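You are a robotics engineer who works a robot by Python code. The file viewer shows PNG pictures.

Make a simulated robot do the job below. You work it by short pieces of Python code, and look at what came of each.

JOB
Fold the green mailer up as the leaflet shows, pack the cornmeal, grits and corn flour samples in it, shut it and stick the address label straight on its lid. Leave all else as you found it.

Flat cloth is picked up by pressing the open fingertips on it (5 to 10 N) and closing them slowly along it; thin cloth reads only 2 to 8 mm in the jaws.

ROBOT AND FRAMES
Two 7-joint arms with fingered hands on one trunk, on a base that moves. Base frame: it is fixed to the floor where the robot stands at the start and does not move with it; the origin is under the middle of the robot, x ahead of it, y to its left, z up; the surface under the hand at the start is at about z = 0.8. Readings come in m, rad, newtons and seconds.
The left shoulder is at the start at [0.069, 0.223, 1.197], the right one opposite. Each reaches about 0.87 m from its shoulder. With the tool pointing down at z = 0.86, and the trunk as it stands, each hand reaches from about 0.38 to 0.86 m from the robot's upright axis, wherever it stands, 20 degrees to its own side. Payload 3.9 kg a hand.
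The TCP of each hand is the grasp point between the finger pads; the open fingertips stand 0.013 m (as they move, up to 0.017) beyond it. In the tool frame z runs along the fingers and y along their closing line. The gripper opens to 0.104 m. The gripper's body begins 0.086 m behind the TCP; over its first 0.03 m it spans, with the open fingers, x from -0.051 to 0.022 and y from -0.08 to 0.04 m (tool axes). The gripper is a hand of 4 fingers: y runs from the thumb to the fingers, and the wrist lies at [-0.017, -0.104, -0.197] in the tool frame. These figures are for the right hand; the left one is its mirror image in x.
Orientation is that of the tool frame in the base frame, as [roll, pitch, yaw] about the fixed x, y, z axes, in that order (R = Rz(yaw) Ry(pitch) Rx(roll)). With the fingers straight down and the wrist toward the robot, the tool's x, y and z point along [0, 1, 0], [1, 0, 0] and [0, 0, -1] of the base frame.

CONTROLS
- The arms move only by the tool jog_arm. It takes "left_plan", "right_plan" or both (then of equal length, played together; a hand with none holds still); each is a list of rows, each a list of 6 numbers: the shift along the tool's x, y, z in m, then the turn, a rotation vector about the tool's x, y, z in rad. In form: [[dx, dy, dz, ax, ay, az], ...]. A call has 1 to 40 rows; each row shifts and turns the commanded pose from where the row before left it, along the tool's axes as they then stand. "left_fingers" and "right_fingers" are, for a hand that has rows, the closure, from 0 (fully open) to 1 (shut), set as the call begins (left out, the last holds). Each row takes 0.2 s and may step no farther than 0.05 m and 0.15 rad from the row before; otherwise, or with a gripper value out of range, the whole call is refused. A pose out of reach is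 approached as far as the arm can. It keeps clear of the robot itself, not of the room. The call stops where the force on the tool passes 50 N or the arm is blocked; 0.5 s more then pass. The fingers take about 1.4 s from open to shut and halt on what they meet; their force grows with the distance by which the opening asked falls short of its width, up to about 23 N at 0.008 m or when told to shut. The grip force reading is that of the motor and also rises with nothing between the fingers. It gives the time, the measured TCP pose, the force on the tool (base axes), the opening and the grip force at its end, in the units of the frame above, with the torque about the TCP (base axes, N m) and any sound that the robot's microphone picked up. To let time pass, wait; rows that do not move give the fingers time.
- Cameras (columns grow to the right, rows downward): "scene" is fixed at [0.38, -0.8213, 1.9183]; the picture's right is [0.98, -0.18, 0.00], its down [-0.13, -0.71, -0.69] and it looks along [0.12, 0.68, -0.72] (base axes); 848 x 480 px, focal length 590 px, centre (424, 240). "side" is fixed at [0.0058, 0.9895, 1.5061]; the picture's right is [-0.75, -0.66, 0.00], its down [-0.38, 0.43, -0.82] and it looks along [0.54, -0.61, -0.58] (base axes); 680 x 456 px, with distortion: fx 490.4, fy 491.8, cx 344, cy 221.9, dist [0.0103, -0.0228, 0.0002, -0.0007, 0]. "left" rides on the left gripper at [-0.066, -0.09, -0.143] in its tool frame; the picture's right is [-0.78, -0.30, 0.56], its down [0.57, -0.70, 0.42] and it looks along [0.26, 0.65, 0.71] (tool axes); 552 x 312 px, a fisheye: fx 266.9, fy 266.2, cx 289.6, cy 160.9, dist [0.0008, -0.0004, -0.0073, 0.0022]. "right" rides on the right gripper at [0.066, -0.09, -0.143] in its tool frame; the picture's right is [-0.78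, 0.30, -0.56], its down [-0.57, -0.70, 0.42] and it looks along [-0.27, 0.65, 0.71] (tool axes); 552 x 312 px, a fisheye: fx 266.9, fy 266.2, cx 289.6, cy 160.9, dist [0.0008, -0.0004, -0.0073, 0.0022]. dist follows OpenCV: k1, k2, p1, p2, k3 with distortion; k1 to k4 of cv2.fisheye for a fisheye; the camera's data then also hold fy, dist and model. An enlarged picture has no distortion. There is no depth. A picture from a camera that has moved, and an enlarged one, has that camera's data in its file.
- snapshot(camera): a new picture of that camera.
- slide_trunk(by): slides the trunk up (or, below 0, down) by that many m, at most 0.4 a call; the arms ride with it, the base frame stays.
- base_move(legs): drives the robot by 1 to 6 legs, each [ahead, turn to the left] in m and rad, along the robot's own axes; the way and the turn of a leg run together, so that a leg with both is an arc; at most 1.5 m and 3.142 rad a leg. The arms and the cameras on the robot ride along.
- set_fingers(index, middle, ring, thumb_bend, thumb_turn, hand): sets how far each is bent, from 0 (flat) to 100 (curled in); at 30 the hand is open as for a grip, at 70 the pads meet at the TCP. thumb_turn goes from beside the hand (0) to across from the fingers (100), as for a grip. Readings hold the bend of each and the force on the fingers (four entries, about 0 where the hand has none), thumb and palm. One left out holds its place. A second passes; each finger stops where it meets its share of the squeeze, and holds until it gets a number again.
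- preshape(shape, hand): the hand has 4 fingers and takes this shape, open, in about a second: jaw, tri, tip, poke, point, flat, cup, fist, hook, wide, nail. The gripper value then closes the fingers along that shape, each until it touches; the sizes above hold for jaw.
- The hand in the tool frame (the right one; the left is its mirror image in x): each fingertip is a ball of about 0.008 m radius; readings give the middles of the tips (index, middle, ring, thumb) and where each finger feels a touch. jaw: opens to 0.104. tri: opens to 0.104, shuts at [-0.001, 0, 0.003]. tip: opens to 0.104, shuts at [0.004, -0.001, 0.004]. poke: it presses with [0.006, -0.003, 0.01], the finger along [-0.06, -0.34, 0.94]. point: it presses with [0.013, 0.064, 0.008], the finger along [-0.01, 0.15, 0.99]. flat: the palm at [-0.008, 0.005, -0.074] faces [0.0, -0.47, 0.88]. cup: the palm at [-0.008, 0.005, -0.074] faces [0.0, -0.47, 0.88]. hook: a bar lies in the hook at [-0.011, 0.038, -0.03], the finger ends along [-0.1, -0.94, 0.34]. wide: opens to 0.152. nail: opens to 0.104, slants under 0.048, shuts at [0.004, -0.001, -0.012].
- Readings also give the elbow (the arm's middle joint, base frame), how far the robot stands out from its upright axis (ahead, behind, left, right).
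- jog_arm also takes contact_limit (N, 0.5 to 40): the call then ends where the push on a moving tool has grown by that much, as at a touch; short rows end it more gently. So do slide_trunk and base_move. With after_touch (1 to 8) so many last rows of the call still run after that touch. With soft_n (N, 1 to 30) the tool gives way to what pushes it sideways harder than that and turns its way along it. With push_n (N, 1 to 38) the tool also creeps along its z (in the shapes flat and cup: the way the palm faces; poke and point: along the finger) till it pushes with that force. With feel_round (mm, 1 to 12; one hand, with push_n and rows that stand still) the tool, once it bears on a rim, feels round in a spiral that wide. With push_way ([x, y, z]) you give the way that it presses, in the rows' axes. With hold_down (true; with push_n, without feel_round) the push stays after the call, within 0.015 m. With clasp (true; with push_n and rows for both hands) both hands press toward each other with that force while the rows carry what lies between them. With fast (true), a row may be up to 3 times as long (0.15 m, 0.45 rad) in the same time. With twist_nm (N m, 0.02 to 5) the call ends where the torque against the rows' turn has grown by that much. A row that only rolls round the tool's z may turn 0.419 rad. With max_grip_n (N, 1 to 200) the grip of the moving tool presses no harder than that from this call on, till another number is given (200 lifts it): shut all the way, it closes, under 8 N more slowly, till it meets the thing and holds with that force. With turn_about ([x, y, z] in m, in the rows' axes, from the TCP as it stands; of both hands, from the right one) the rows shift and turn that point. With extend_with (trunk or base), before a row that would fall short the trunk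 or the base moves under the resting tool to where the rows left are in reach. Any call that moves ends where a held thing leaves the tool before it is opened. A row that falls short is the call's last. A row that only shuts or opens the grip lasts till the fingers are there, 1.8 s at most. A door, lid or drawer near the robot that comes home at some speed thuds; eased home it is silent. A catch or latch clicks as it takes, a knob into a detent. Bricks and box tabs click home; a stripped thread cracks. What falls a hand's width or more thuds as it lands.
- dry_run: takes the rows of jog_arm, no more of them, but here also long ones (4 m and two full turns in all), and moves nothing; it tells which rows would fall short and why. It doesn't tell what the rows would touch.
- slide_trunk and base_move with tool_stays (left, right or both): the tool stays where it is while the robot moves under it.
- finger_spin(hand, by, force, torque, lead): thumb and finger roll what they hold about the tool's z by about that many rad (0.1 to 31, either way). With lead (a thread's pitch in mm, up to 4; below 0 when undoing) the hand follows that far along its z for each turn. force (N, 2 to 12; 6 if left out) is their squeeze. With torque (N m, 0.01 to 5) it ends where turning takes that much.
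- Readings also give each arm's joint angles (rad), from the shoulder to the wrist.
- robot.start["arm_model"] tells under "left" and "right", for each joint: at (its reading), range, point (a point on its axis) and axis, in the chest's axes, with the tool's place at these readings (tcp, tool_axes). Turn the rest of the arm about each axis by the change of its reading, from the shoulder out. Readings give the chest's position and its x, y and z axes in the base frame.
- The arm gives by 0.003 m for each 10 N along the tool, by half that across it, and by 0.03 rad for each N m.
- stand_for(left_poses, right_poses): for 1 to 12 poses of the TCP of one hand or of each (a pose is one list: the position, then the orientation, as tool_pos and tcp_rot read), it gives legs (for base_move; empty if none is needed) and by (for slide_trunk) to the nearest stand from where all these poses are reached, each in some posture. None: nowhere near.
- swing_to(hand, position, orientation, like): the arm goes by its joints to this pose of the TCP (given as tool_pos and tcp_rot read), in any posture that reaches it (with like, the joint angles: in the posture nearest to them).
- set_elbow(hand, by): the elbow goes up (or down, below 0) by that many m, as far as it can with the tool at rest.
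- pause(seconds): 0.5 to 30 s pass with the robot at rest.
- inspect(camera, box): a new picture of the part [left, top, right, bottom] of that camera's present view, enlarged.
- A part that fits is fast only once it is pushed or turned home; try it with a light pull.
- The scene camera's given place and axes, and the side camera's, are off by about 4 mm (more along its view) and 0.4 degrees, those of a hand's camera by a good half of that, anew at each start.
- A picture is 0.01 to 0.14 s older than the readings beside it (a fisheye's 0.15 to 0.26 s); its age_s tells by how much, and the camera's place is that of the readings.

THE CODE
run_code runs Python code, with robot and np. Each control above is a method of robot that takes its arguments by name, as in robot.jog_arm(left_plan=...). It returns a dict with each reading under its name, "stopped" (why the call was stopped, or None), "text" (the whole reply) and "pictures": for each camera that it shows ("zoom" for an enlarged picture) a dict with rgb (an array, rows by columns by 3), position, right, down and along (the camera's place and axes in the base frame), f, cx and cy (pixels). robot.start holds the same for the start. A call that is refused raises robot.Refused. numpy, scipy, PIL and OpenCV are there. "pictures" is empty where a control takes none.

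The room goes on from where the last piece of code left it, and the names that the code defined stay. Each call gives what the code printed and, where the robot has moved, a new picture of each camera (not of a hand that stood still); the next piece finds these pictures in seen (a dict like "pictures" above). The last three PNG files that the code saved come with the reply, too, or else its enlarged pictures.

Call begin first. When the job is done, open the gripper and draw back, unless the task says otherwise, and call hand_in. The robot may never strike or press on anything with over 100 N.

Request:
begin()

```text
The code runs in /workdir/runs/start0.
t: 0.0
left_tool_pos: [0.4769, 0.4979, 1.0008]
left_tcp_rot: [3.141, -0.001, 1.571]
left_wrist_force: [0.4, 1.1, -0.3]
left_wrist_torque: [0.0, 0.02, -0.01]
left_finger_gap: 0.1038
left_finger_force: 0.1
left_shape: jaw
left_bend: [30.0, 30.0, 30.0, 30.0, 98.0]
left_finger forces: [0.0, 0.0, 0.0, 0.0, 0.0, 0.0]
left_fingertips: [[-0.012, 0.0592, 0.0033], [0.0116, 0.0603, 0.0038], [0.0355, 0.06, -0.0005], [-0.0008, -0.0601, 0.0014]]
left_joint angles: [-0.059, 0.836, 0.489, 2.058, 0.944, -1.541, 0.054]
left_elbow: [0.0812, 0.4469, 1.0133]
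right_tool_pos: [0.5107, -0.3292, 1.0917]
right_tcp_rot: [-3.14, -0.001, 1.569]
right_wrist_force: [0.4, -0.6, 0.0]
right_wrist_torque: [-0.01, 0.01, 0.01]
right_finger_gap: 0.1038
right_finger_force: 0.1
right_shape: jaw
right_bend: [30.0, 30.0, 30.0, 30.0, 98.0]
right_finger forces: [0.0, 0.0, 0.0, 0.0, 0.0, 0.1]
right_fingertips: [[0.0119, 0.0595, 0.0031], [-0.0109, 0.0602, 0.0041], [-0.0356, 0.059, 0.0001], [-0.0002, -0.0603, 0.0003]]
right_joint angles: [0.763, 2.009, -0.691, 2.342, 1.445, -0.892, 0.873]
right_elbow: [0.0849, -0.4873, 1.3154]
trunk travel left (down, up): [-0.649, 0.291]
robot x, y, heading: [-0.001, -0.0013, -0.001]
stands out: [0.59, 0.235, 0.55, 0.568]
chest position: [0.0009, 0.0006, 1.1965]
chest axes: [[1.0, 0.0, -0.0001], [0.0, 1.0, 0.0], [0.0001, 0.0, 1.0]]
at 0 s; pictures: scene, right, left, side
```

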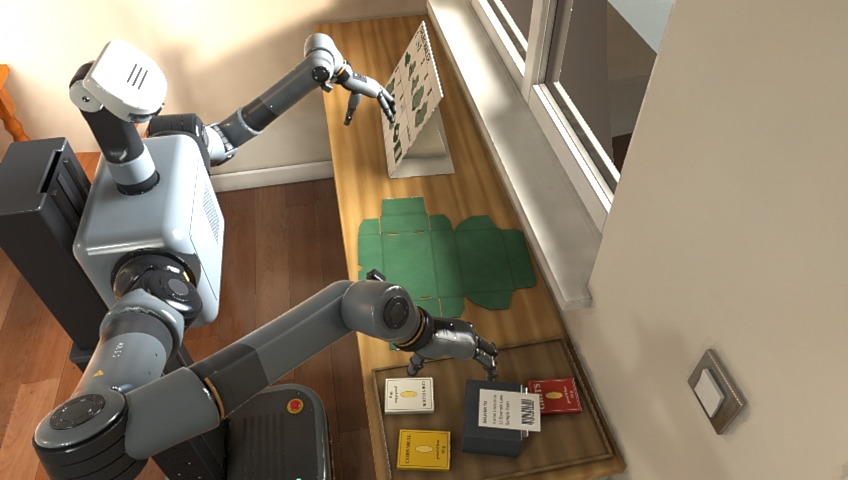

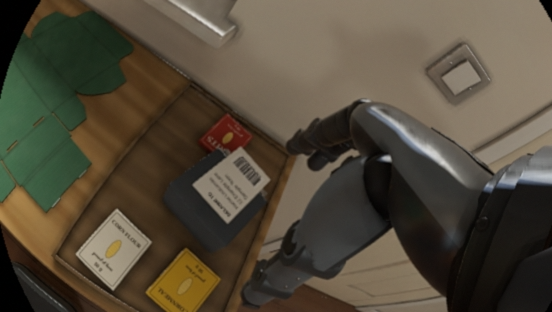

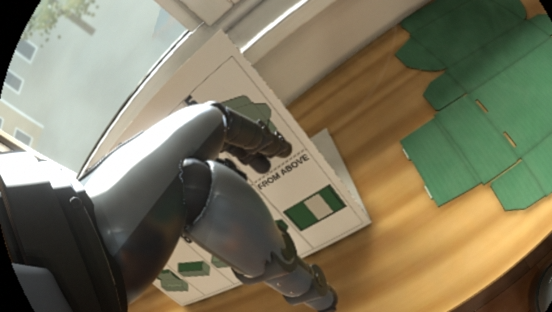

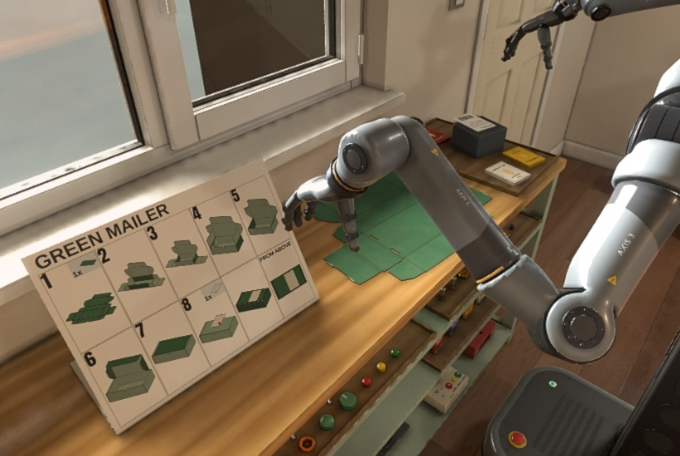

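```python
from PIL import Image
import cv2, time
def sv(r,name,key='zoom'):
    Image.fromarray(r['pictures'][key]['rgb']).save(name)
r=robot.inspect(camera='side',box=[20,160,330,440]); sv(r,'a.png'); print(r['text']); print(r['pictures']['zoom']['rgb'].shape)
r=robot.inspect(camera='side',box=[30,230,180,340]); sv(r,'b.png')
r=robot.inspect(camera='side',box=[160,170,310,280]); sv(r,'c.png')
print(robot.start['arm_model'])
```

```text
1.63 times; it has an f, cx and cy of its own
(455, 680, 3)
{'left': {'at': [-0.05882, 0.83549, 0.48922, 2.05722, 0.94475, -1.5413, 0.05428], 'range': [[-1.15192, 2.96706], [-0.40143, 2.56563], [-2.56563, 2.56563], [0.03491, 2.51327], [-2.86234, 2.86234], [-2.00713, 2.00713], [-3.00197, 3.00197]], 'point': [[0.0699, 0.1535, 0.0001], [0.0686, 0.223, 0.0001], [0.0643, 0.2873, -0.0579], [0.0807, 0.4472, -0.1845], [0.1807, 0.4654, -0.1351], [0.3723, 0.5143, 0.0006], [0.4054, 0.5143, -0.0433]], 'axis': [[0.0, -0.9553, -0.2955], [0.9983, 0.0174, -0.056], [0.0505, -0.7412, 0.6694], [0.4428, -0.5841, -0.6802], [-0.815, 0.0541, -0.577], [-0.0434, -0.9985, -0.0323], [-0.6016, 0.0003, 0.7988]], 'slides': [False, False, False, False, False, False, False], 'tcp': [0.4767, 0.4975, -0.1959], 'tool_axes': [[0.0002, 1.0, -0.0003], [1.0, -0.0002, -0.0003], [-0.0003, -0.0003, -1.0]]}, 'right': {'at': [0.76341, 2.00922, -0.69045, 2.34241, 1.44513, -0.89274, 0.87249], 'range': [[-1.15192, 2.96706], [-0.40143, 2.56563], [-2.56563, 2.56563], [0.03491, 2.51327], [-2.86234, 2.86234], [-2.00713, 2.00713], [-3.00197, 3.00197]], 'point': [[0.0699, -0.1536, 0.0001], [0.0841, -0.2214, 0.0055], [0.0758, -0.3009, 0.0392], [0.086, -0.4883, 0.1207], [0.1895, -0.4442, 0.1093], [0.4075, -0.3459, 0.0915], [0.4406, -0.3459, 0.0476]], 'axis': [[0.0, -0.9553, 0.2955], [-0.7224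, -0.2043, -0.6606], [-0.0955, -0.9167, 0.3879], [-0.0678, 0.3948, 0.9163], [0.7784, 0.5954, -0.1989], [0.6107, -0.6447, 0.4598], [0.6016, 0.0002, -0.7988]], 'slides': [False, False, False, False, False, False, False], 'tcp': [0.5119, -0.329, -0.105], 'tool_axes': [[0.0018, 1.0, 0.0016], [1.0, -0.0018, -0.0002], [-0.0002, 0.0016, -1.0]]}}
at 0 s; pictures: a.png, b.png, c.png
```

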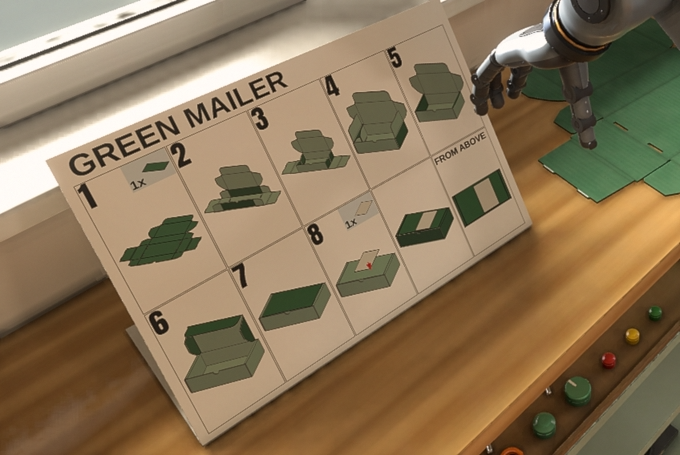

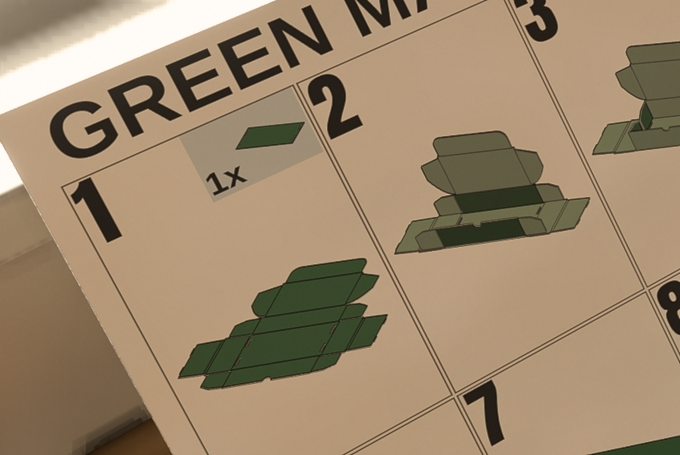

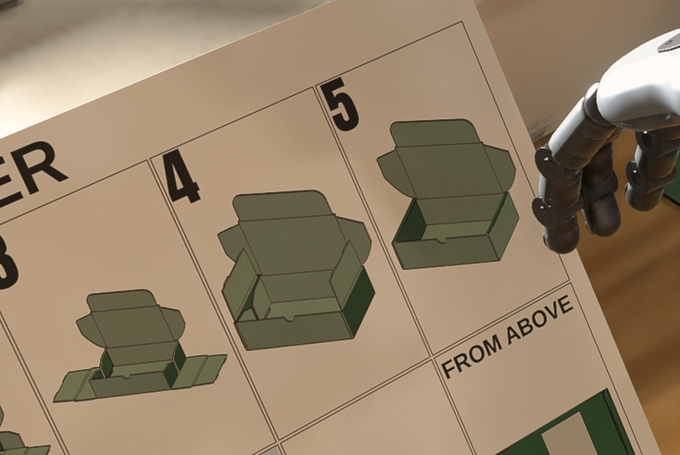

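```python
def zoom(cam,box,name):
    r=robot.inspect(camera=cam,box=box); sv(r,name); return r['pictures']['zoom']
z=zoom('side',[105,245,215,320],'a.png')
z=zoom('side',[190,190,300,265],'b.png')
z=zoom('side',[90,320,210,410],'c.png')
```

```text
at 0 s; pictures: a.png, b.png, c.png
```

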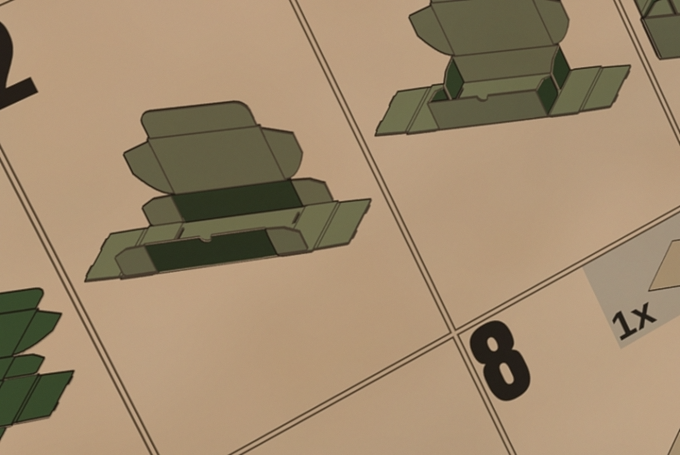

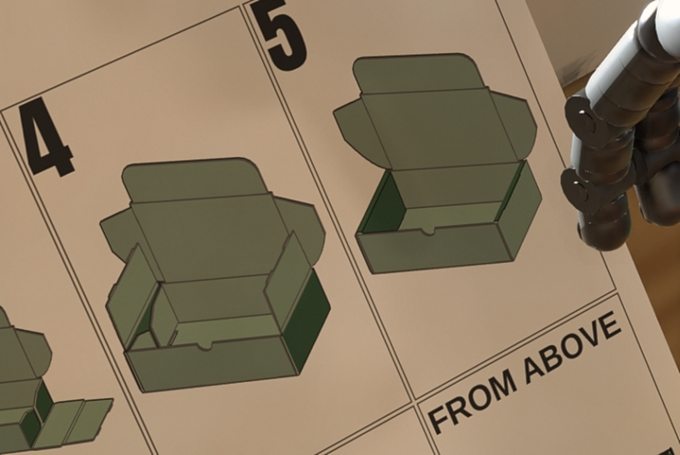

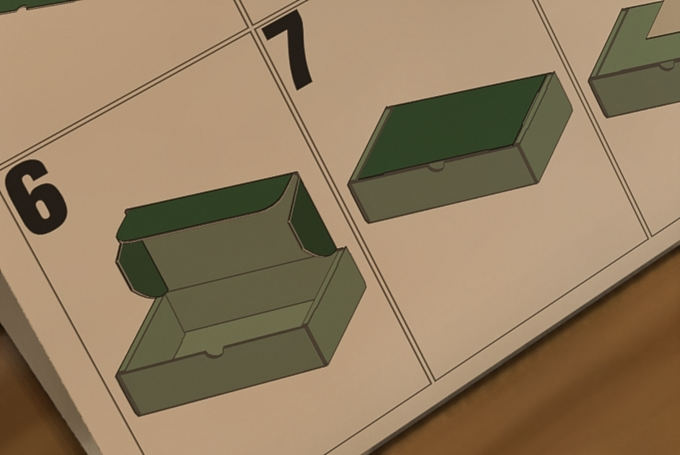

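```python
z=zoom('side',[190,255,315,350],'a.png')
z=zoom('scene',[340,185,560,345],'b.png')
z=zoom('scene',[360,330,630,480],'c.png')
```

```text
at 0 s; pictures: a.png, b.png, c.png
```

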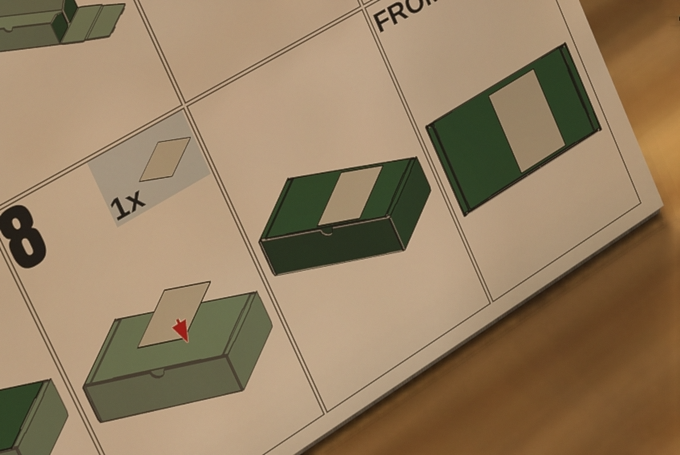

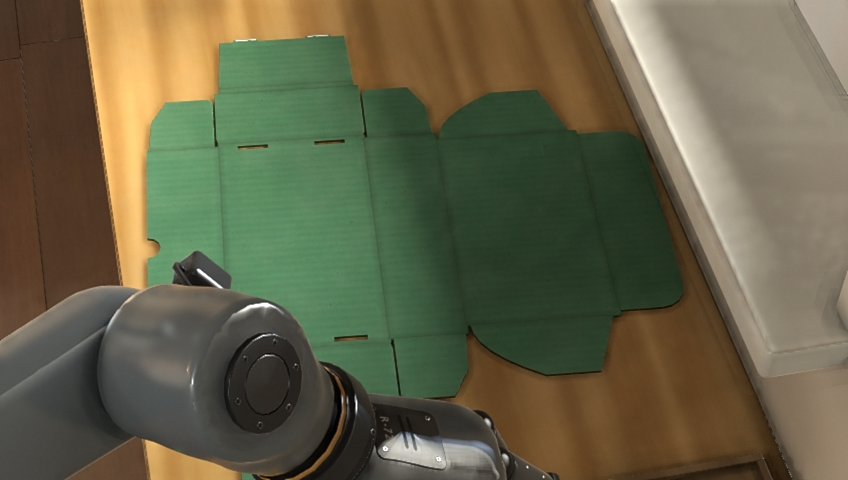

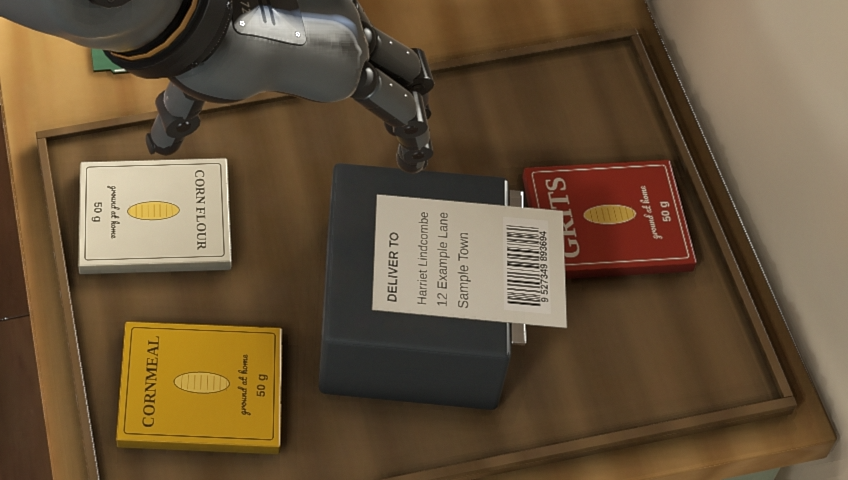

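```python
from scipy.spatial.transform import Rotation as Rot
np.set_printoptions(precision=4,suppress=True,linewidth=150)
for k,v in robot.start['pictures'].items():
    print(k,{a:(b if a!='rgb' else b.shape) for a,b in v.items()})
print([k for k in robot.start.keys()])
print({a:(b if a!='rgb' else b.shape) for a,b in z.items()})
```

```text
scene {'position': array([ 0.38  , -0.8213,  1.9183]), 'right': array([ 0.9838, -0.179 ,  0.    ]), 'down': array([-0.1295, -0.7114, -0.6907]), 'along': array([ 0.1237,  0.6796, -0.7231]), 'f': 589.6, 'cx': 424.0, 'cy': 240.0, 'age_s': 0.054, 'rgb': (480, 848, 3)}
right {'position': array([ 0.4217, -0.2623,  1.2352]), 'right': array([ 0.2943, -0.7769,  0.5566]), 'down': array([-0.7023, -0.5708, -0.4254]), 'along': array([ 0.6482, -0.2657, -0.7136]), 'f': 266.9, 'cx': 289.6, 'cy': 160.9, 'fy': 266.2, 'dist': array([ 0.0008, -0.0004, -0.0073,  0.0022]), 'model': 'fisheye', 'age_s': 0.22, 'rgb': (312, 552, 3)}
left {'position': array([0.387 , 0.4308, 1.1444]), 'right': array([-0.2948, -0.776 , -0.5576]), 'down': array([-0.7021,  0.5717, -0.4244]), 'along': array([ 0.6482,  0.2664, -0.7134]), 'f': 266.9, 'cx': 289.6, 'cy': 160.9, 'fy': 266.2, 'dist': array([ 0.0008, -0.0004, -0.0073,  0.0022]), 'model': 'fisheye', 'age_s': 0.2, 'rgb': (312, 552, 3)}
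side {'position': array([0.0058, 0.9895, 1.5061]), 'right': array([-0.7491, -0.6624,  0.    ]), 'down': array([-0.3814,  0.4314, -0.8176]), 'along': array([ 0.5416, -0.6125, -0.5758]), 'f': 490.4, 'cx': 344.0, 'cy': 221.9, 'fy': 491.8, 'dist': array([ 0.0103, -0.0228,  0.0002, -0.0007,  0.    ]), 'model': 'radial', 'age_s': 0.104, 'rgb': (456, 680, 3)}
['stopped', 'text', 't', 'left_tool_pos', 'left_tcp_rot', 'left_wrist_force', 'left_wrist_torque', 'left_finger_gap', 'left_finger_force', 'left_shape', 'left_bend', 'left_finger forces', 'left_fingertips', 'left_joint angles', 'left_elbow', 'right_tool_pos', 'right_tcp_rot', 'right_wrist_force', 'right_wrist_torque', 'right_finger_gap', 'right_finger_force', 'right_shape', 'right_bend', 'right_finger forces', 'right_fingertips', 'right_joint angles', 'right_elbow', 'trunk travel left (down, up)', 'robot x, y, heading', 'stands out', 'chest position', 'chest axes', 'pictures', 'arm_model']
{'position': array([ 0.38  , -0.8213,  1.9183]), 'right': array([ 0.9838, -0.179 ,  0.    ]), 'down': array([-0.1295, -0.7114, -0.6907]), 'along': array([ 0.1237,  0.6796, -0.7231]), 'f': 1851.7, 'cx': 201.0, 'cy': -273.8, 'age_s': 0.054, 'rgb': (480, 848, 3)}
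at 0 s; pictures: none, as the robot has not moved
```

```python
helpers = r'''
import numpy as np, cv2, time
from PIL import Image
from scipy.spatial.transform import Rotation as Rot
def proj(c,P):
    P=np.asarray(P,float); d=P-c['position']
    x=d@c['right']; y=d@c['down']; z=d@c['along']
    m=c.get('model'); fy=c.get('fy',c['f'])
    if m=='fisheye':
        r=np.hypot(x,y)+1e-12; th=np.arctan2(r,z); k=c['dist']
        td=th*(1+k[0]*th**2+k[1]*th**4+k[2]*th**6+k[3]*th**8)
        a=td*x/r; b=td*y/r
    else:
        a=x/z; b=y/z
        if m=='radial':
            k=c['dist']; r2=a*a+b*b; s=1+k[0]*r2+k[1]*r2*r2+k[4]*r2**3
            a,b=a*s+2*k[2]*a*b+k[3]*(r2+2*a*a), b*s+k[2]*(r2+2*b*b)+2*k[3]*a*b
    return np.stack([c['f']*a+c['cx'],fy*b+c['cy']],-1)
def ray(c,uv):
    u,v=uv; fy=c.get('fy',c['f']); a=(u-c['cx'])/c['f']; b=(v-c['cy'])/fy; m=c.get('model')
    if m=='fisheye':
        td=np.hypot(a,b)+1e-12; th=td; k=c['dist']
        for i in range(20): th=td/(1+k[0]*th**2+k[1]*th**4+k[2]*th**6+k[3]*th**8)
        d=np.array([np.sin(th)*a/td,np.sin(th)*b/td,np.cos(th)])
    else:
        if m=='radial':
            k=c['dist']; a0,b0=a,b
            for i in range(20):
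                r2=a*a+b*b; s=1+k[0]*r2+k[1]*r2*r2+k[4]*r2**3
                a,b=(a0-2*k[2]*a*b-k[3]*(r2+2*a*a))/s,(b0-k[2]*(r2+2*b*b)-2*k[3]*a*b)/s
        d=np.array([a,b,1.])
    D=d[0]*c['right']+d[1]*c['down']+d[2]*c['along']
    return D/np.linalg.norm(D)
def onz(c,uv,z):
    D=ray(c,uv); return c['position']+D*(z-c['position'][2])/D[2]
def onplane(c,uv,p,n):
    D=ray(c,uv); n=np.asarray(n,float); return c['position']+D*((np.asarray(p)-c['position'])@n)/(D@n)
def tri(*obs):
    A=np.zeros((3,3)); b=np.zeros(3)
    for c,uv in obs:
        D=ray(c,uv); M=np.eye(3)-np.outer(D,D); A+=M; b+=M@c['position']
    P=np.linalg.solve(A,b)
    return P,[float(np.linalg.norm(np.cross(P-c['position'],ray(c,uv)))) for c,uv in obs]
def top(c,z,xr,yr,res=0.001,grid=0.05):
    xs=np.arange(xr[1],xr[0],-res); ys=np.arange(yr[1],yr[0],-res)
    X,Y=np.meshgrid(xs,ys,indexing='ij'); P=np.stack([X,Y,np.full_like(X,z)],-1)
    uv=proj(c,P).astype(np.float32)
    im=cv2.remap(c['rgb'],uv[...,0],uv[...,1],cv2.INTER_CUBIC).copy()
    if grid:
        for x in np.arange(np.ceil(xr[0]/grid)*grid,xr[1],grid):
            r=int(round((xr[1]-x)/res)); cv2.line(im,(0,r),(8,r),(255,255,0),1); cv2.putText(im,'%.2f'%x,(10,r+4),0,0.35,(255,255,0),1)
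        for y in np.arange(np.ceil(yr[0]/grid)*grid,yr[1],grid):
            q=int(round((yr[1]-y)/res)); cv2.line(im,(q,0),(q,8),(255,255,0),1); cv2.putText(im,'%.2f'%y,(q-14,20),0,0.35,(255,255,0),1)
        for x in np.arange(np.ceil(xr[0]/grid)*grid,xr[1],grid):
            for y in np.arange(np.ceil(yr[0]/grid)*grid,yr[1],grid):
                cv2.circle(im,(int(round((yr[1]-y)/res)),int(round((xr[1]-x)/res))),1,(255,0,255),-1)
    return im
def save(im,name): Image.fromarray(im).save(name)
'''
open('helpers.py','w').write(helpers); exec(helpers)
S0=robot.start['pictures']
save(top(S0['scene'],0.8,(0.3,1.0),(-0.7,0.7),0.0012),'a.png')
save(top(S0['side'],0.8,(0.3,1.0),(-0.7,0.7),0.0012),'b.png')
```

```text
at 0 s; pictures: a.png, b.png
```

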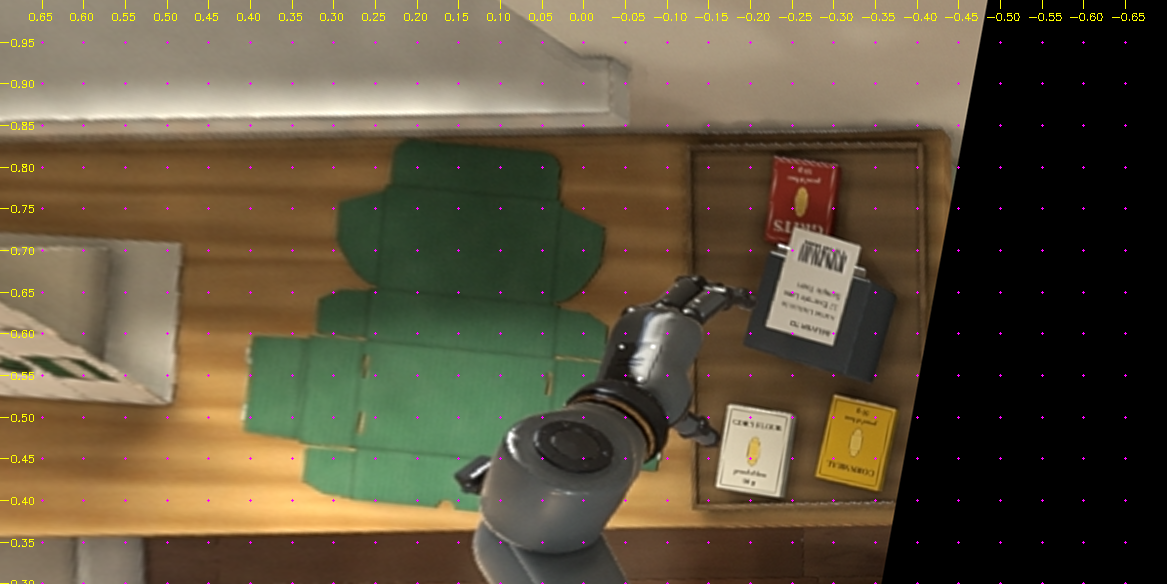

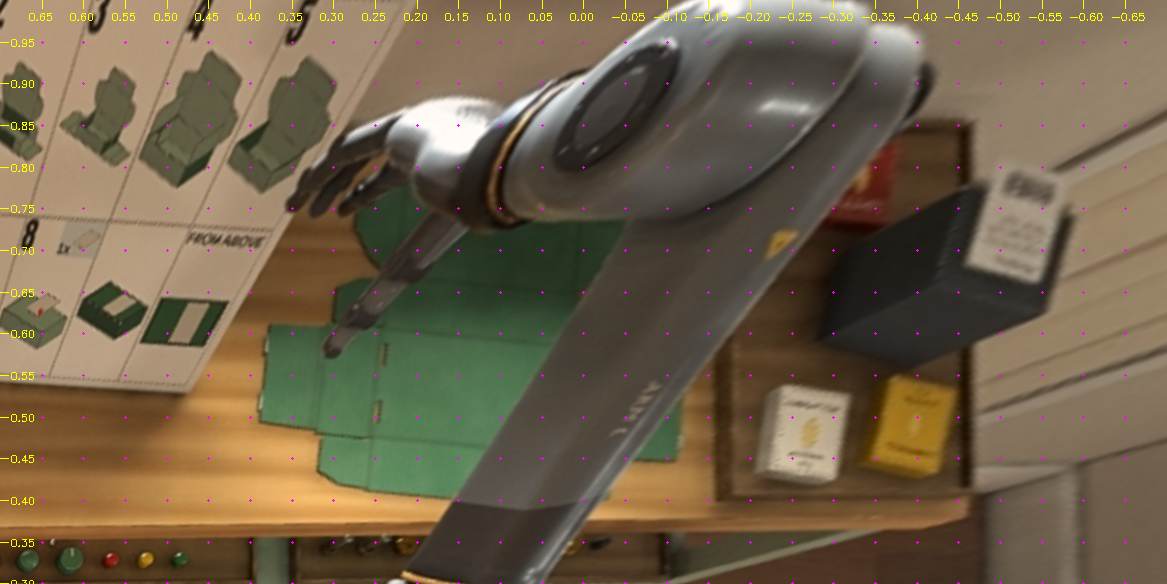

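```python
motion = r'''
def RM(rpy): return Rot.from_euler('xyz',rpy).as_matrix()
def RPY(R): return Rot.from_matrix(R).as_euler('xyz')
def Rx(d): return Rot.from_euler('x',d,degrees=True).as_matrix()
def Ry(d): return Rot.from_euler('y',d,degrees=True).as_matrix()
def Rz(d): return Rot.from_euler('z',d,degrees=True).as_matrix()
DOWN=np.array([[0,1,0],[1,0,0],[0,0,-1.]])
A=lambda *a: np.array(a,float)
def upd(r):
    global last
    if 'left_tool_pos' in r: last=r
    return r
def meas(h): return np.array(last[h+'_tool_pos']),RM(last[h+'_tcp_rot'])
def sync(h=None):
    for k in ([h] if h else ['left','right']): cmd[k]=meas(k)
def tips(h):
    p,R=meas(h); return p+np.array(last[h+'_fingertips'])@R.T
def interp(a,b,n):
    rv=Rot.from_matrix(a[1].T@b[1]).as_rotvec()
    return [(a[0]+(b[0]-a[0])*i/n, a[1]@Rot.from_rotvec(rv*i/n).as_matrix()) for i in range(1,n+1)]
def nsteps(a,b,ds,da):
    return max(1,int(np.ceil(max(np.linalg.norm(b[0]-a[0])/ds,np.linalg.norm(Rot.from_matrix(a[1].T@b[1]).as_rotvec())/da)-1e-9)))
def torows(a,path):
    rows=[]
    for b in path:
        rows.append([float(v) for v in np.r_[a[1].T@(b[0]-a[0]),Rot.from_matrix(a[1].T@b[1]).as_rotvec()]]); a=b
    return rows
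def expand(ways,ds,da):
    hs=list(ways); cur={h:cmd[h] for h in hs}; paths={h:[] for h in hs}
    for i in range(max(len(ways[h]) for h in hs)):
        tg={}
        for h in hs:
            w=ways[h][min(i,len(ways[h])-1)]
            tg[h]=(np.array(w[0],float) if w[0] is not None else cur[h][0], w[1] if w[1] is not None else cur[h][1])
        n=max(nsteps(cur[h],tg[h],ds,da) for h in hs)
        for h in hs: paths[h]+=interp(cur[h],tg[h],n); cur[h]=tg[h]
    return paths
def show(hs=('left','right')):
    for h in hs:
        p,R=meas(h); e=p-cmd[h][0]; ea=np.degrees(np.linalg.norm(Rot.from_matrix(R.T@cmd[h][1]).as_rotvec()))
        print(' ',h,'p',p,'err mm',np.round(e*1000,1),'%.1fdeg'%ea,'F',last[h+'_wrist_force'],'ff',last[h+'_finger forces'],'gap',last[h+'_finger_gap'])
def extra(r):
    ls=[l for l in r['text'].split('\n') if l.strip() and not any(l.startswith(k+':') for k in r.keys() if k not in('stopped',))]
    return ' | '.join(ls)
def go(left=None,right=None,ds=0.03,da=0.1,lf=None,rf=None,hold=0,quiet=False,**kw):
    ways={}
    for h,w in (('left',left),('right',right)):
        if w is not None: ways[h]=w if isinstance(w,list) else [w]
    paths=expand(ways,ds,da)
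    for h in paths: paths[h]+=[paths[h][-1]]*hold
    n=len(next(iter(paths.values())))
    for s in range(0,n,40):
        args=dict(kw)
        for h in paths: args[h+'_plan']=torows(cmd[h],paths[h][s:s+40])
        if s==0 and lf is not None: args['left_fingers']=lf
        if s==0 and rf is not None: args['right_fingers']=rf
        r=upd(robot.jog_arm(**args))
        for h in paths: cmd[h]=paths[h][s:s+40][-1]
        ex=extra(r)
        if ex and not quiet: print('  >',ex)
        if r['stopped'] or 'push_n' in kw or 'soft_n' in kw or 'short' in ex:
            if r['stopped'] and not quiet: print('  STOP',r['stopped'])
            for h in paths: sync(h)
            if r['stopped']: break
    if not quiet: show(list(paths))
    return r
def dry(left=None,right=None,ds=0.05,da=0.15):
    ways={}
    for h,w in (('left',left),('right',right)):
        if w is not None: ways[h]=w if isinstance(w,list) else [w]
    paths=expand(ways,10,10)
    r=robot.dry_run(**{h+'_plan':torows(cmd[h],paths[h]) for h in paths}); return r['text']
def snap(cam): 
    r=robot.snapshot(camera=cam); return r['pictures'][cam]
def zoom(cam,box,name=None):
    r=robot.inspect(camera=cam,box=[int(b) for b in box]); c=r['pictures']['zoom']
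    if name: save(c['rgb'],name)
    return c
'''
open('motion.py','w').write(motion); exec(motion)
last=robot.start; cmd={}; sync()
print(dry(right=(A(0.33,-0.5,1.0),Rz(-20)@DOWN)))
print(dry(left=(A(0.28,0.55,1.0),Rz(30)@DOWN)))
```

```text
right hand would fall short: row 1 (row 1: joint 2, 4 at its end (1 is at the shoulder); short by 0.144 m and 0.192 rad; another posture of the arm reaches the last pose; with extend_with the robot looks for a place from which the rows are in reach)
right fingertips at the last pose, as now bent (base frame): [[0.391, -0.509, 0.996], [0.384, -0.531, 0.995], [0.375, -0.553, 0.999], [0.275, -0.479, 0.998]]
every row is in reach
left fingertips at the last pose, as now bent (base frame): [[0.337, 0.569, 0.997], [0.326, 0.589, 0.996], [0.314, 0.61, 1.0], [0.228, 0.52, 0.999]]
at 0 s; pictures: scene, side
```

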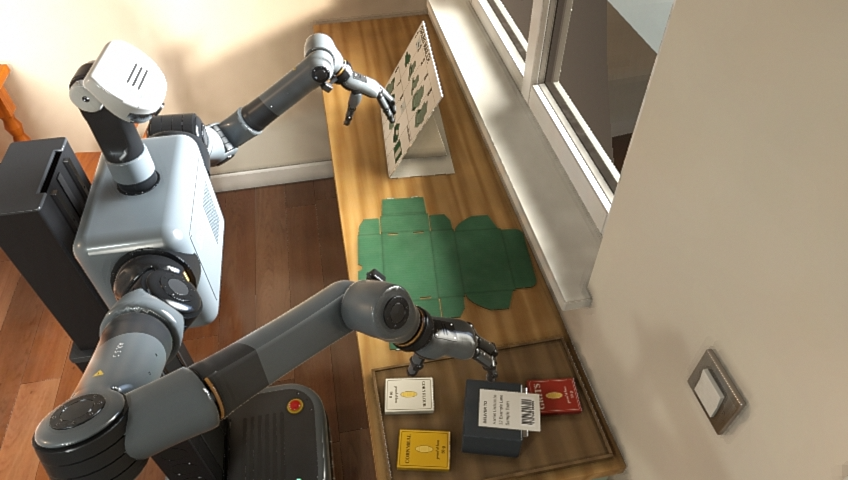

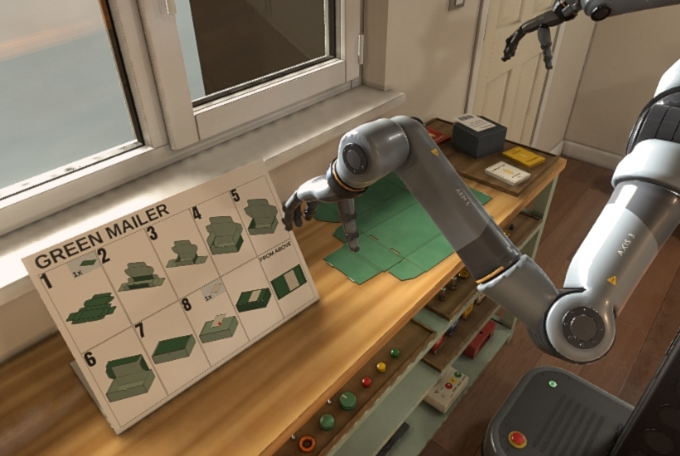

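```python
kin = r'''
from scipy.optimize import least_squares
AM=robot.start['arm_model']
def _rot(a,t):
    K=np.array([[0,-a[2],a[1]],[a[2],0,-a[0]],[-a[1],a[0],0]]); return np.eye(3)+np.sin(t)*K+(1-np.cos(t))*K@K
_M={h:dict(at=np.array(AM[h]['at']),pt=np.array(AM[h]['point']),ax=np.array([np.array(a)/np.linalg.norm(a) for a in AM[h]['axis']]),tcp=np.array(AM[h]['tcp']),R=Rot.from_matrix(np.array(AM[h]['tool_axes']).T).as_matrix(),rng=np.array(AM[h]['range'])) for h in AM}
def chest():
    return np.array(last['chest position']),np.array(last['chest axes']).T
def fk(h,q,ch=None):
    m=_M[h]; cp,cR=ch if ch is not None else chest(); R=cR.copy(); t=cp.copy(); pts=[]; axs=[]
    for i in range(7):
        pts.append(R@m['pt'][i]+t); axs.append(R@m['ax'][i])
        Ri=_rot(m['ax'][i],q[i]-m['at'][i]); t=t+R@(m['pt'][i]-Ri@m['pt'][i]); R=R@Ri
    return R@m['tcp']+t,R@m['R'],np.array(pts),np.array(axs)
def ik(h,p,R,q0=None,ch=None,w=0.003,margin=0.05):
    m=_M[h]; q0=np.array(q0 if q0 is not None else last[h+'_joint angles'],float)
    lo=m['rng'][:,0]+margin; hi=m['rng'][:,1]-margin
    def f(q):
        a,b,_,_=fk(h,q,ch); return np.r_[a-p,0.3*Rot.from_matrix(b@R.T).as_rotvec(),w*(q-q0)]
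    def J(q):
        a,b,pts,axs=fk(h,q,ch); return np.vstack([np.cross(axs,a-pts).T,0.3*axs.T,w*np.eye(7)])
    s=least_squares(f,np.clip(q0,lo+1e-4,hi-1e-4),J,bounds=(lo,hi),max_nfev=60)
    return s.x,float(np.linalg.norm(s.fun[:6]))
def mirror_q(q): return np.array(q)
'''
open('kin.py','w').write(kin); exec(kin)
for h in ('left','right'):
    p,R,pts,axs=fk(h,last[h+'_joint angles']); print(p,meas(h)[0]); print(pts)
p,R,pts,axs=fk('right',last['left_joint angles']); print(p,R)
go(left=(A(0.42,0.36,1.02),DOWN))
print(last['text'])
```

```text
[0.4776 0.4981 1.0008] [0.4769 0.4979 1.0008]
[[0.0708 0.1541 1.1966]
 [0.0695 0.2236 1.1966]
 [0.0652 0.2879 1.1386]
 [0.0815 0.4479 1.0121]
 [0.1816 0.466  1.0615]
 [0.3732 0.5146 1.1973]
 [0.4063 0.5147 1.1534]]
[ 0.5129 -0.3285  1.0912] [ 0.5107 -0.3292  1.0917]
[[ 0.0708 -0.153   1.1966]
 [ 0.085  -0.2208  1.202 ]
 [ 0.0767 -0.3003  1.2357]
 [ 0.087  -0.4877  1.3171]
 [ 0.1905 -0.4437  1.3056]
 [ 0.4085 -0.3455  1.2877]
 [ 0.4416 -0.3455  1.2438]]
[ 0.4776 -0.4969  1.0008] [[-0.0007  1.      0.0002]
 [ 1.      0.0007 -0.0012]
 [-0.0012  0.0002 -1.    ]]
  left p [0.4212 0.3574 1.0195] err mm [ 1.2 -2.6 -0.5] 0.2deg F [0.6, 0.8, 0.2] ff [0.0, 0.1, 0.0, 0.0, 0.0, 0.0] gap 0.1037
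t: 2.3
left_tool_pos: [0.4212, 0.3574, 1.0195]
left_tcp_rot: [-3.141, 0.002, 1.574]
left_wrist_force: [0.6, 0.8, 0.2]
left_wrist_torque: [0.03, 0.03, 0.04]
left_finger_gap: 0.1037
left_finger_force: 0.1
left_shape: jaw
left_bend: [30.0, 30.0, 30.0, 30.0, 98.0]
left_finger forces: [0.0, 0.1, 0.0, 0.0, 0.0, 0.0]
left_fingertips: [[-0.012, 0.0592, 0.0033], [0.0116, 0.0603, 0.0038], [0.0355, 0.06, -0.0005], [-0.0008, -0.0601, 0.0014]]
left_joint angles: [0.089, 0.309, 0.372, 2.505, 0.48, -1.993, 0.063]
left_elbow: [0.124, 0.3233, 0.9276]
right_tool_pos: [0.5134, -0.3314, 1.0917]
right_tcp_rot: [-3.139, -0.003, 1.569]
right_wrist_force: [-0.3, -0.2, -0.1]
right_wrist_torque: [0.02, 0.04, 0.0]
right_finger_gap: 0.1038
right_finger_force: 0.0
right_shape: jaw
right_bend: [30.0, 30.0, 30.0, 30.0, 98.0]
right_finger forces: [0.0, 0.1, 0.0, 0.0, 0.0, 0.0]
right_fingertips: [[0.0119, 0.0595, 0.0031], [-0.0109, 0.0602, 0.0041], [-0.0356, 0.059, 0.0001], [-0.0002, -0.0603, 0.0003]]
right_joint angles: [0.763, 2.009, -0.691, 2.342, 1.443, -0.894, 0.873]
right_elbow: [0.0849, -0.4873, 1.3154]
left joints allow a turn about the tool's z of: [3.84, -0.349]
trunk travel left (down, up): [-0.649, 0.291]
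robot x, y, heading: [-0.001, -0.0013, -0.001]
stands out: [0.591, 0.235, 0.411, 0.57]
chest position: [0.0007, -0.0008, 1.1983]
chest axes: [[1.0, -0.0002, -0.001], [0.0002, 1.0, 0.0016], [0.001, -0.0016, 1.0]]
at 2 s; pictures: scene, left, side
```

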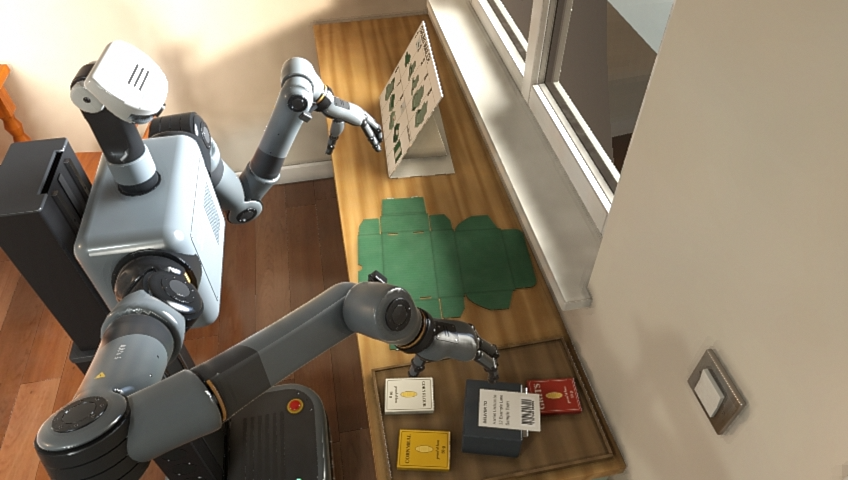

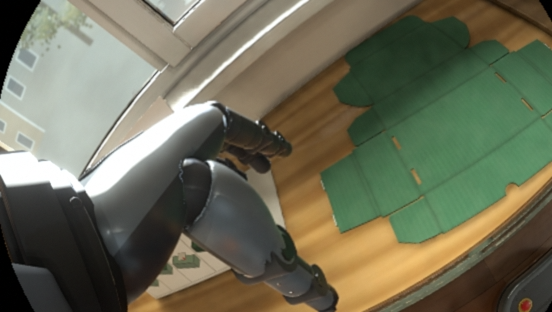

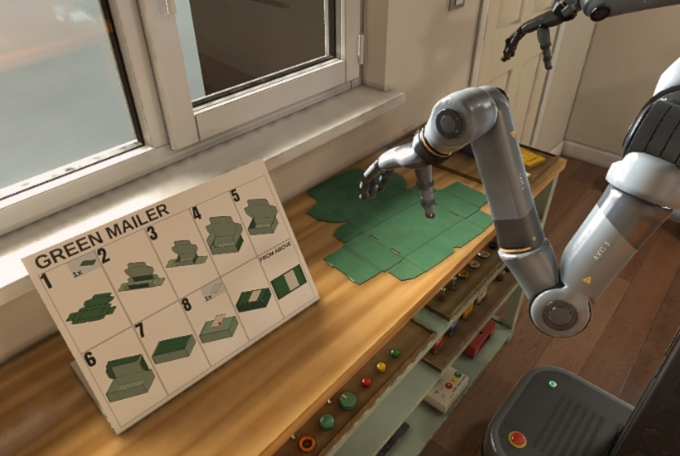

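```python
for uv in [(0,480),(0,300),(0,200),(15,135),(330,420),(300,385)]:
    print(uv,onz(S0['scene'],uv,0.0),onz(S0['scene'],uv,0.25))
r=upd(robot.base_move(legs=[[-0.25,0]])); print(extra(r),r['robot x, y, heading']); sync()
```

```text
(0, 480) [-0.8358  0.1696  0.    ] [-0.6774  0.0405  0.25  ]
(0, 300) [-1.0634  0.9581  0.    ] [-0.8753  0.7262  0.25  ]
(0, 200) [-1.2511  1.6086 -0.    ] [-1.0385  1.2919  0.25  ]
(15, 135) [-1.3324  2.1531  0.    ] [-1.1093  1.7654  0.25  ]
(330, 420) [0.2307 0.1871 0.    ] [0.2502 0.0557 0.25  ]
(300, 385) [0.1328 0.3437 0.    ] [0.165  0.1918 0.25  ]
 [-0.2474, -0.0015, 0.007]
at 4 s; pictures: scene, right, left, side
```

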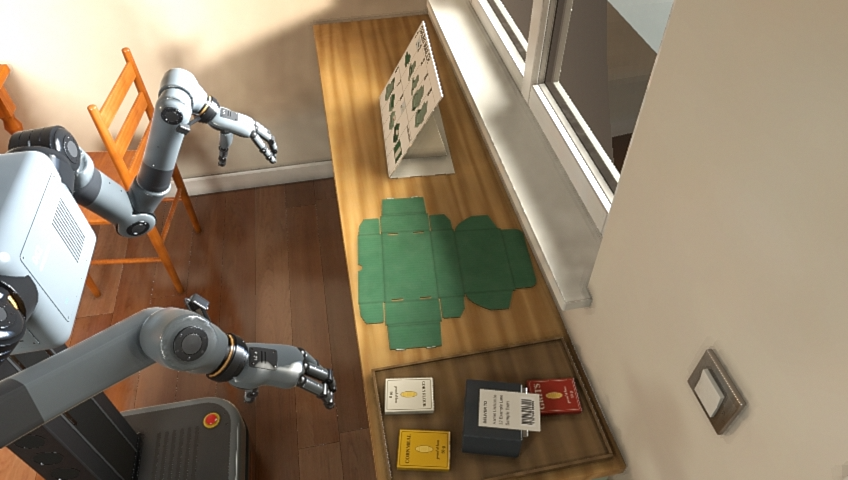

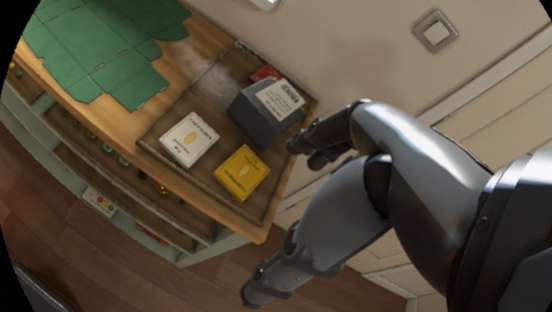

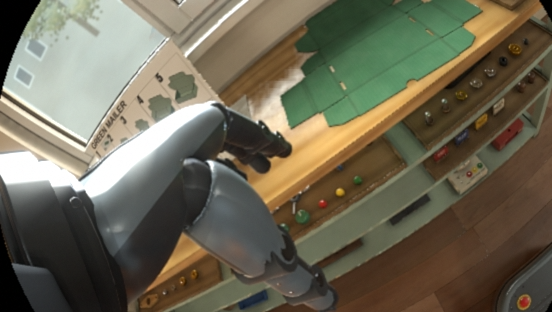

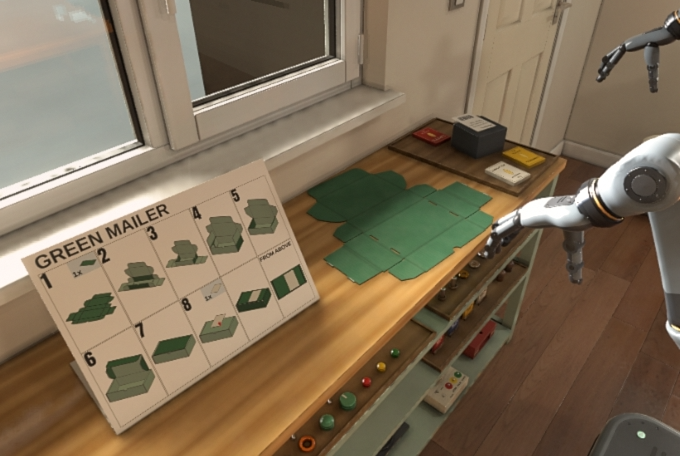

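```python
zs=zoom('scene',[345,190,555,355]); zd=zoom('side',[295,155,505,295])
Z0=dict(scene=zs,side=zd)
save(zs['rgb'],'a.png'); save(zd['rgb'],'b.png')
save(top(zs,0.8,(0.36,0.86),(-0.14,0.44),0.0006),'c.png')
Z0['tray']=zoom('scene',[360,330,630,480]); Z0['tray_side']=zoom('side',[385,105,570,200])
```

```text
at 4 s; pictures: a.png, b.png, c.png
```

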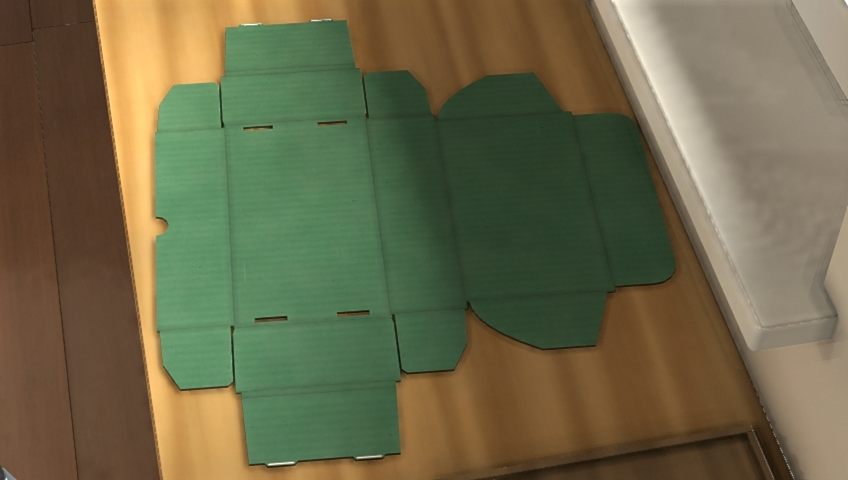

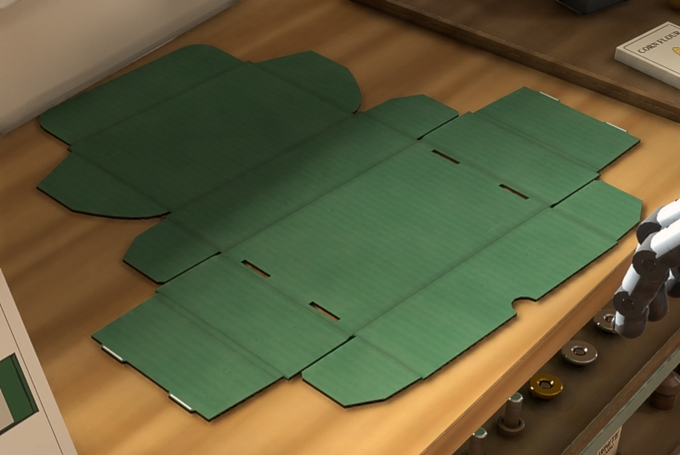

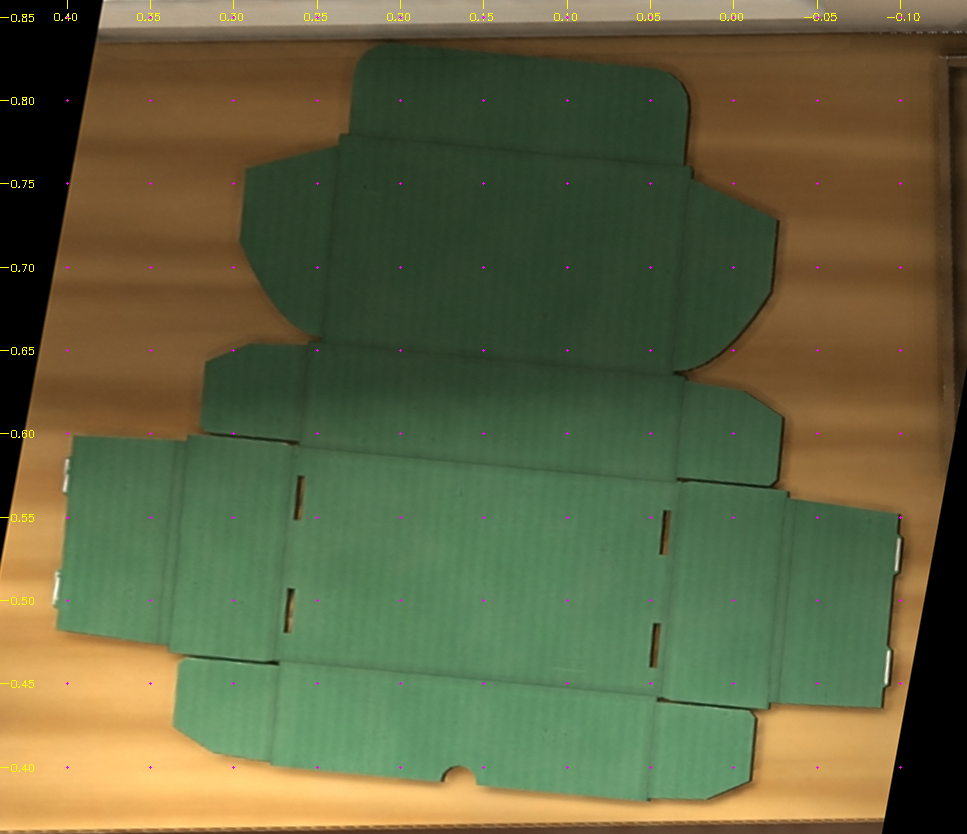

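```python
def handbox(cam,h,half=0.11,off=(0,0,-0.05)):
    c=S0[cam]; p,R=meas(h); P=p+R@np.array(off); u=proj(c,P); d=(P-c['position'])@c['along']; s=half*c['f']/d
    H,W=c['rgb'].shape[:2]; a=W/H
    b=np.array([u[0]-s*a,u[1]-s,u[0]+s*a,u[1]+s])
    b[[0,2]]-=min(0,b[0]); b[[0,2]]-=max(0,b[2]-W); b[[1,3]]-=min(0,b[1]); b[[1,3]]-=max(0,b[3]-H)
    return b
ims=[]; ims2=[]
for sh,cl in [('nail',0.6),('nail',1.0),('poke',None),('point',None),('flat',None),('tip',0.7)]:
    r=upd(robot.preshape(shape=sh,hand='left'))
    if cl is not None: r=go(left=(None,None),lf=cl,hold=3,quiet=True)
    print(sh,cl,r['left_fingertips'],r['left_bend'],r['left_finger_gap'])
    ims.append(cv2.resize(zoom('scene',handbox('scene','left',0.09))['rgb'],(636,360)))
    ims2.append(cv2.resize(zoom('side',handbox('side','left',0.09))['rgb'],(544,364)))
save(np.vstack([np.hstack(ims[i:i+2]) for i in (0,2,4)]),'a.png')
save(np.vstack([np.hstack(ims2[i:i+2]) for i in (0,2,4)]),'b.png')
```

```text
nail 0.6 [[-0.0094, 0.0277, -0.0118], [0.0101, -0.0036, -0.0461], [0.0306, -0.0068, -0.0541], [0.0008, -0.0284, -0.0133]] [64.0, 93.0, 95.0, 43.0, 100.0] 0.0414
nail 1.0 [[-0.0076, 0.0013, -0.0127], [0.0107, -0.0032, -0.0504], [0.0297, -0.0071, -0.0591], [0.001, -0.0055, -0.0143]] [77.0, 96.0, 98.0, 57.0, 100.0] 0.0
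poke None [[-0.0075, 0.0045, 0.004], [0.0111, -0.0031, -0.0405], [0.0303, -0.0067, -0.0475], [-0.01, -0.0003, -0.0385]] [70.0, 90.0, 92.0, 100.0, 97.0] 0.0
point None [[-0.0125, 0.06, 0.0021], [0.0113, -0.0068, -0.0518], [0.0298, -0.0108, -0.0584], [-0.0193, 0.0312, -0.0267]] [28.0, 97.0, 98.0, 96.0, 85.0] 0.0
flat None [[-0.0164, 0.0909, -0.0181], [0.0107, 0.0996, -0.0119], [0.0385, 0.0881, -0.0159], [-0.0434, 0.0552, -0.045]] [3.0, 5.0, 8.0, 35.0, 4.0] 0.0
tip 0.7 [[-0.0099, 0.0229, 0.0043], [0.01, -0.0034, -0.0446], [0.0294, -0.0079, -0.0536], [0.0, -0.0242, 0.0029]] [59.0, 93.0, 95.0, 59.0, 100.0] 0.0317
at 21 s; pictures: scene, right, left, side, a.png, b.png
```

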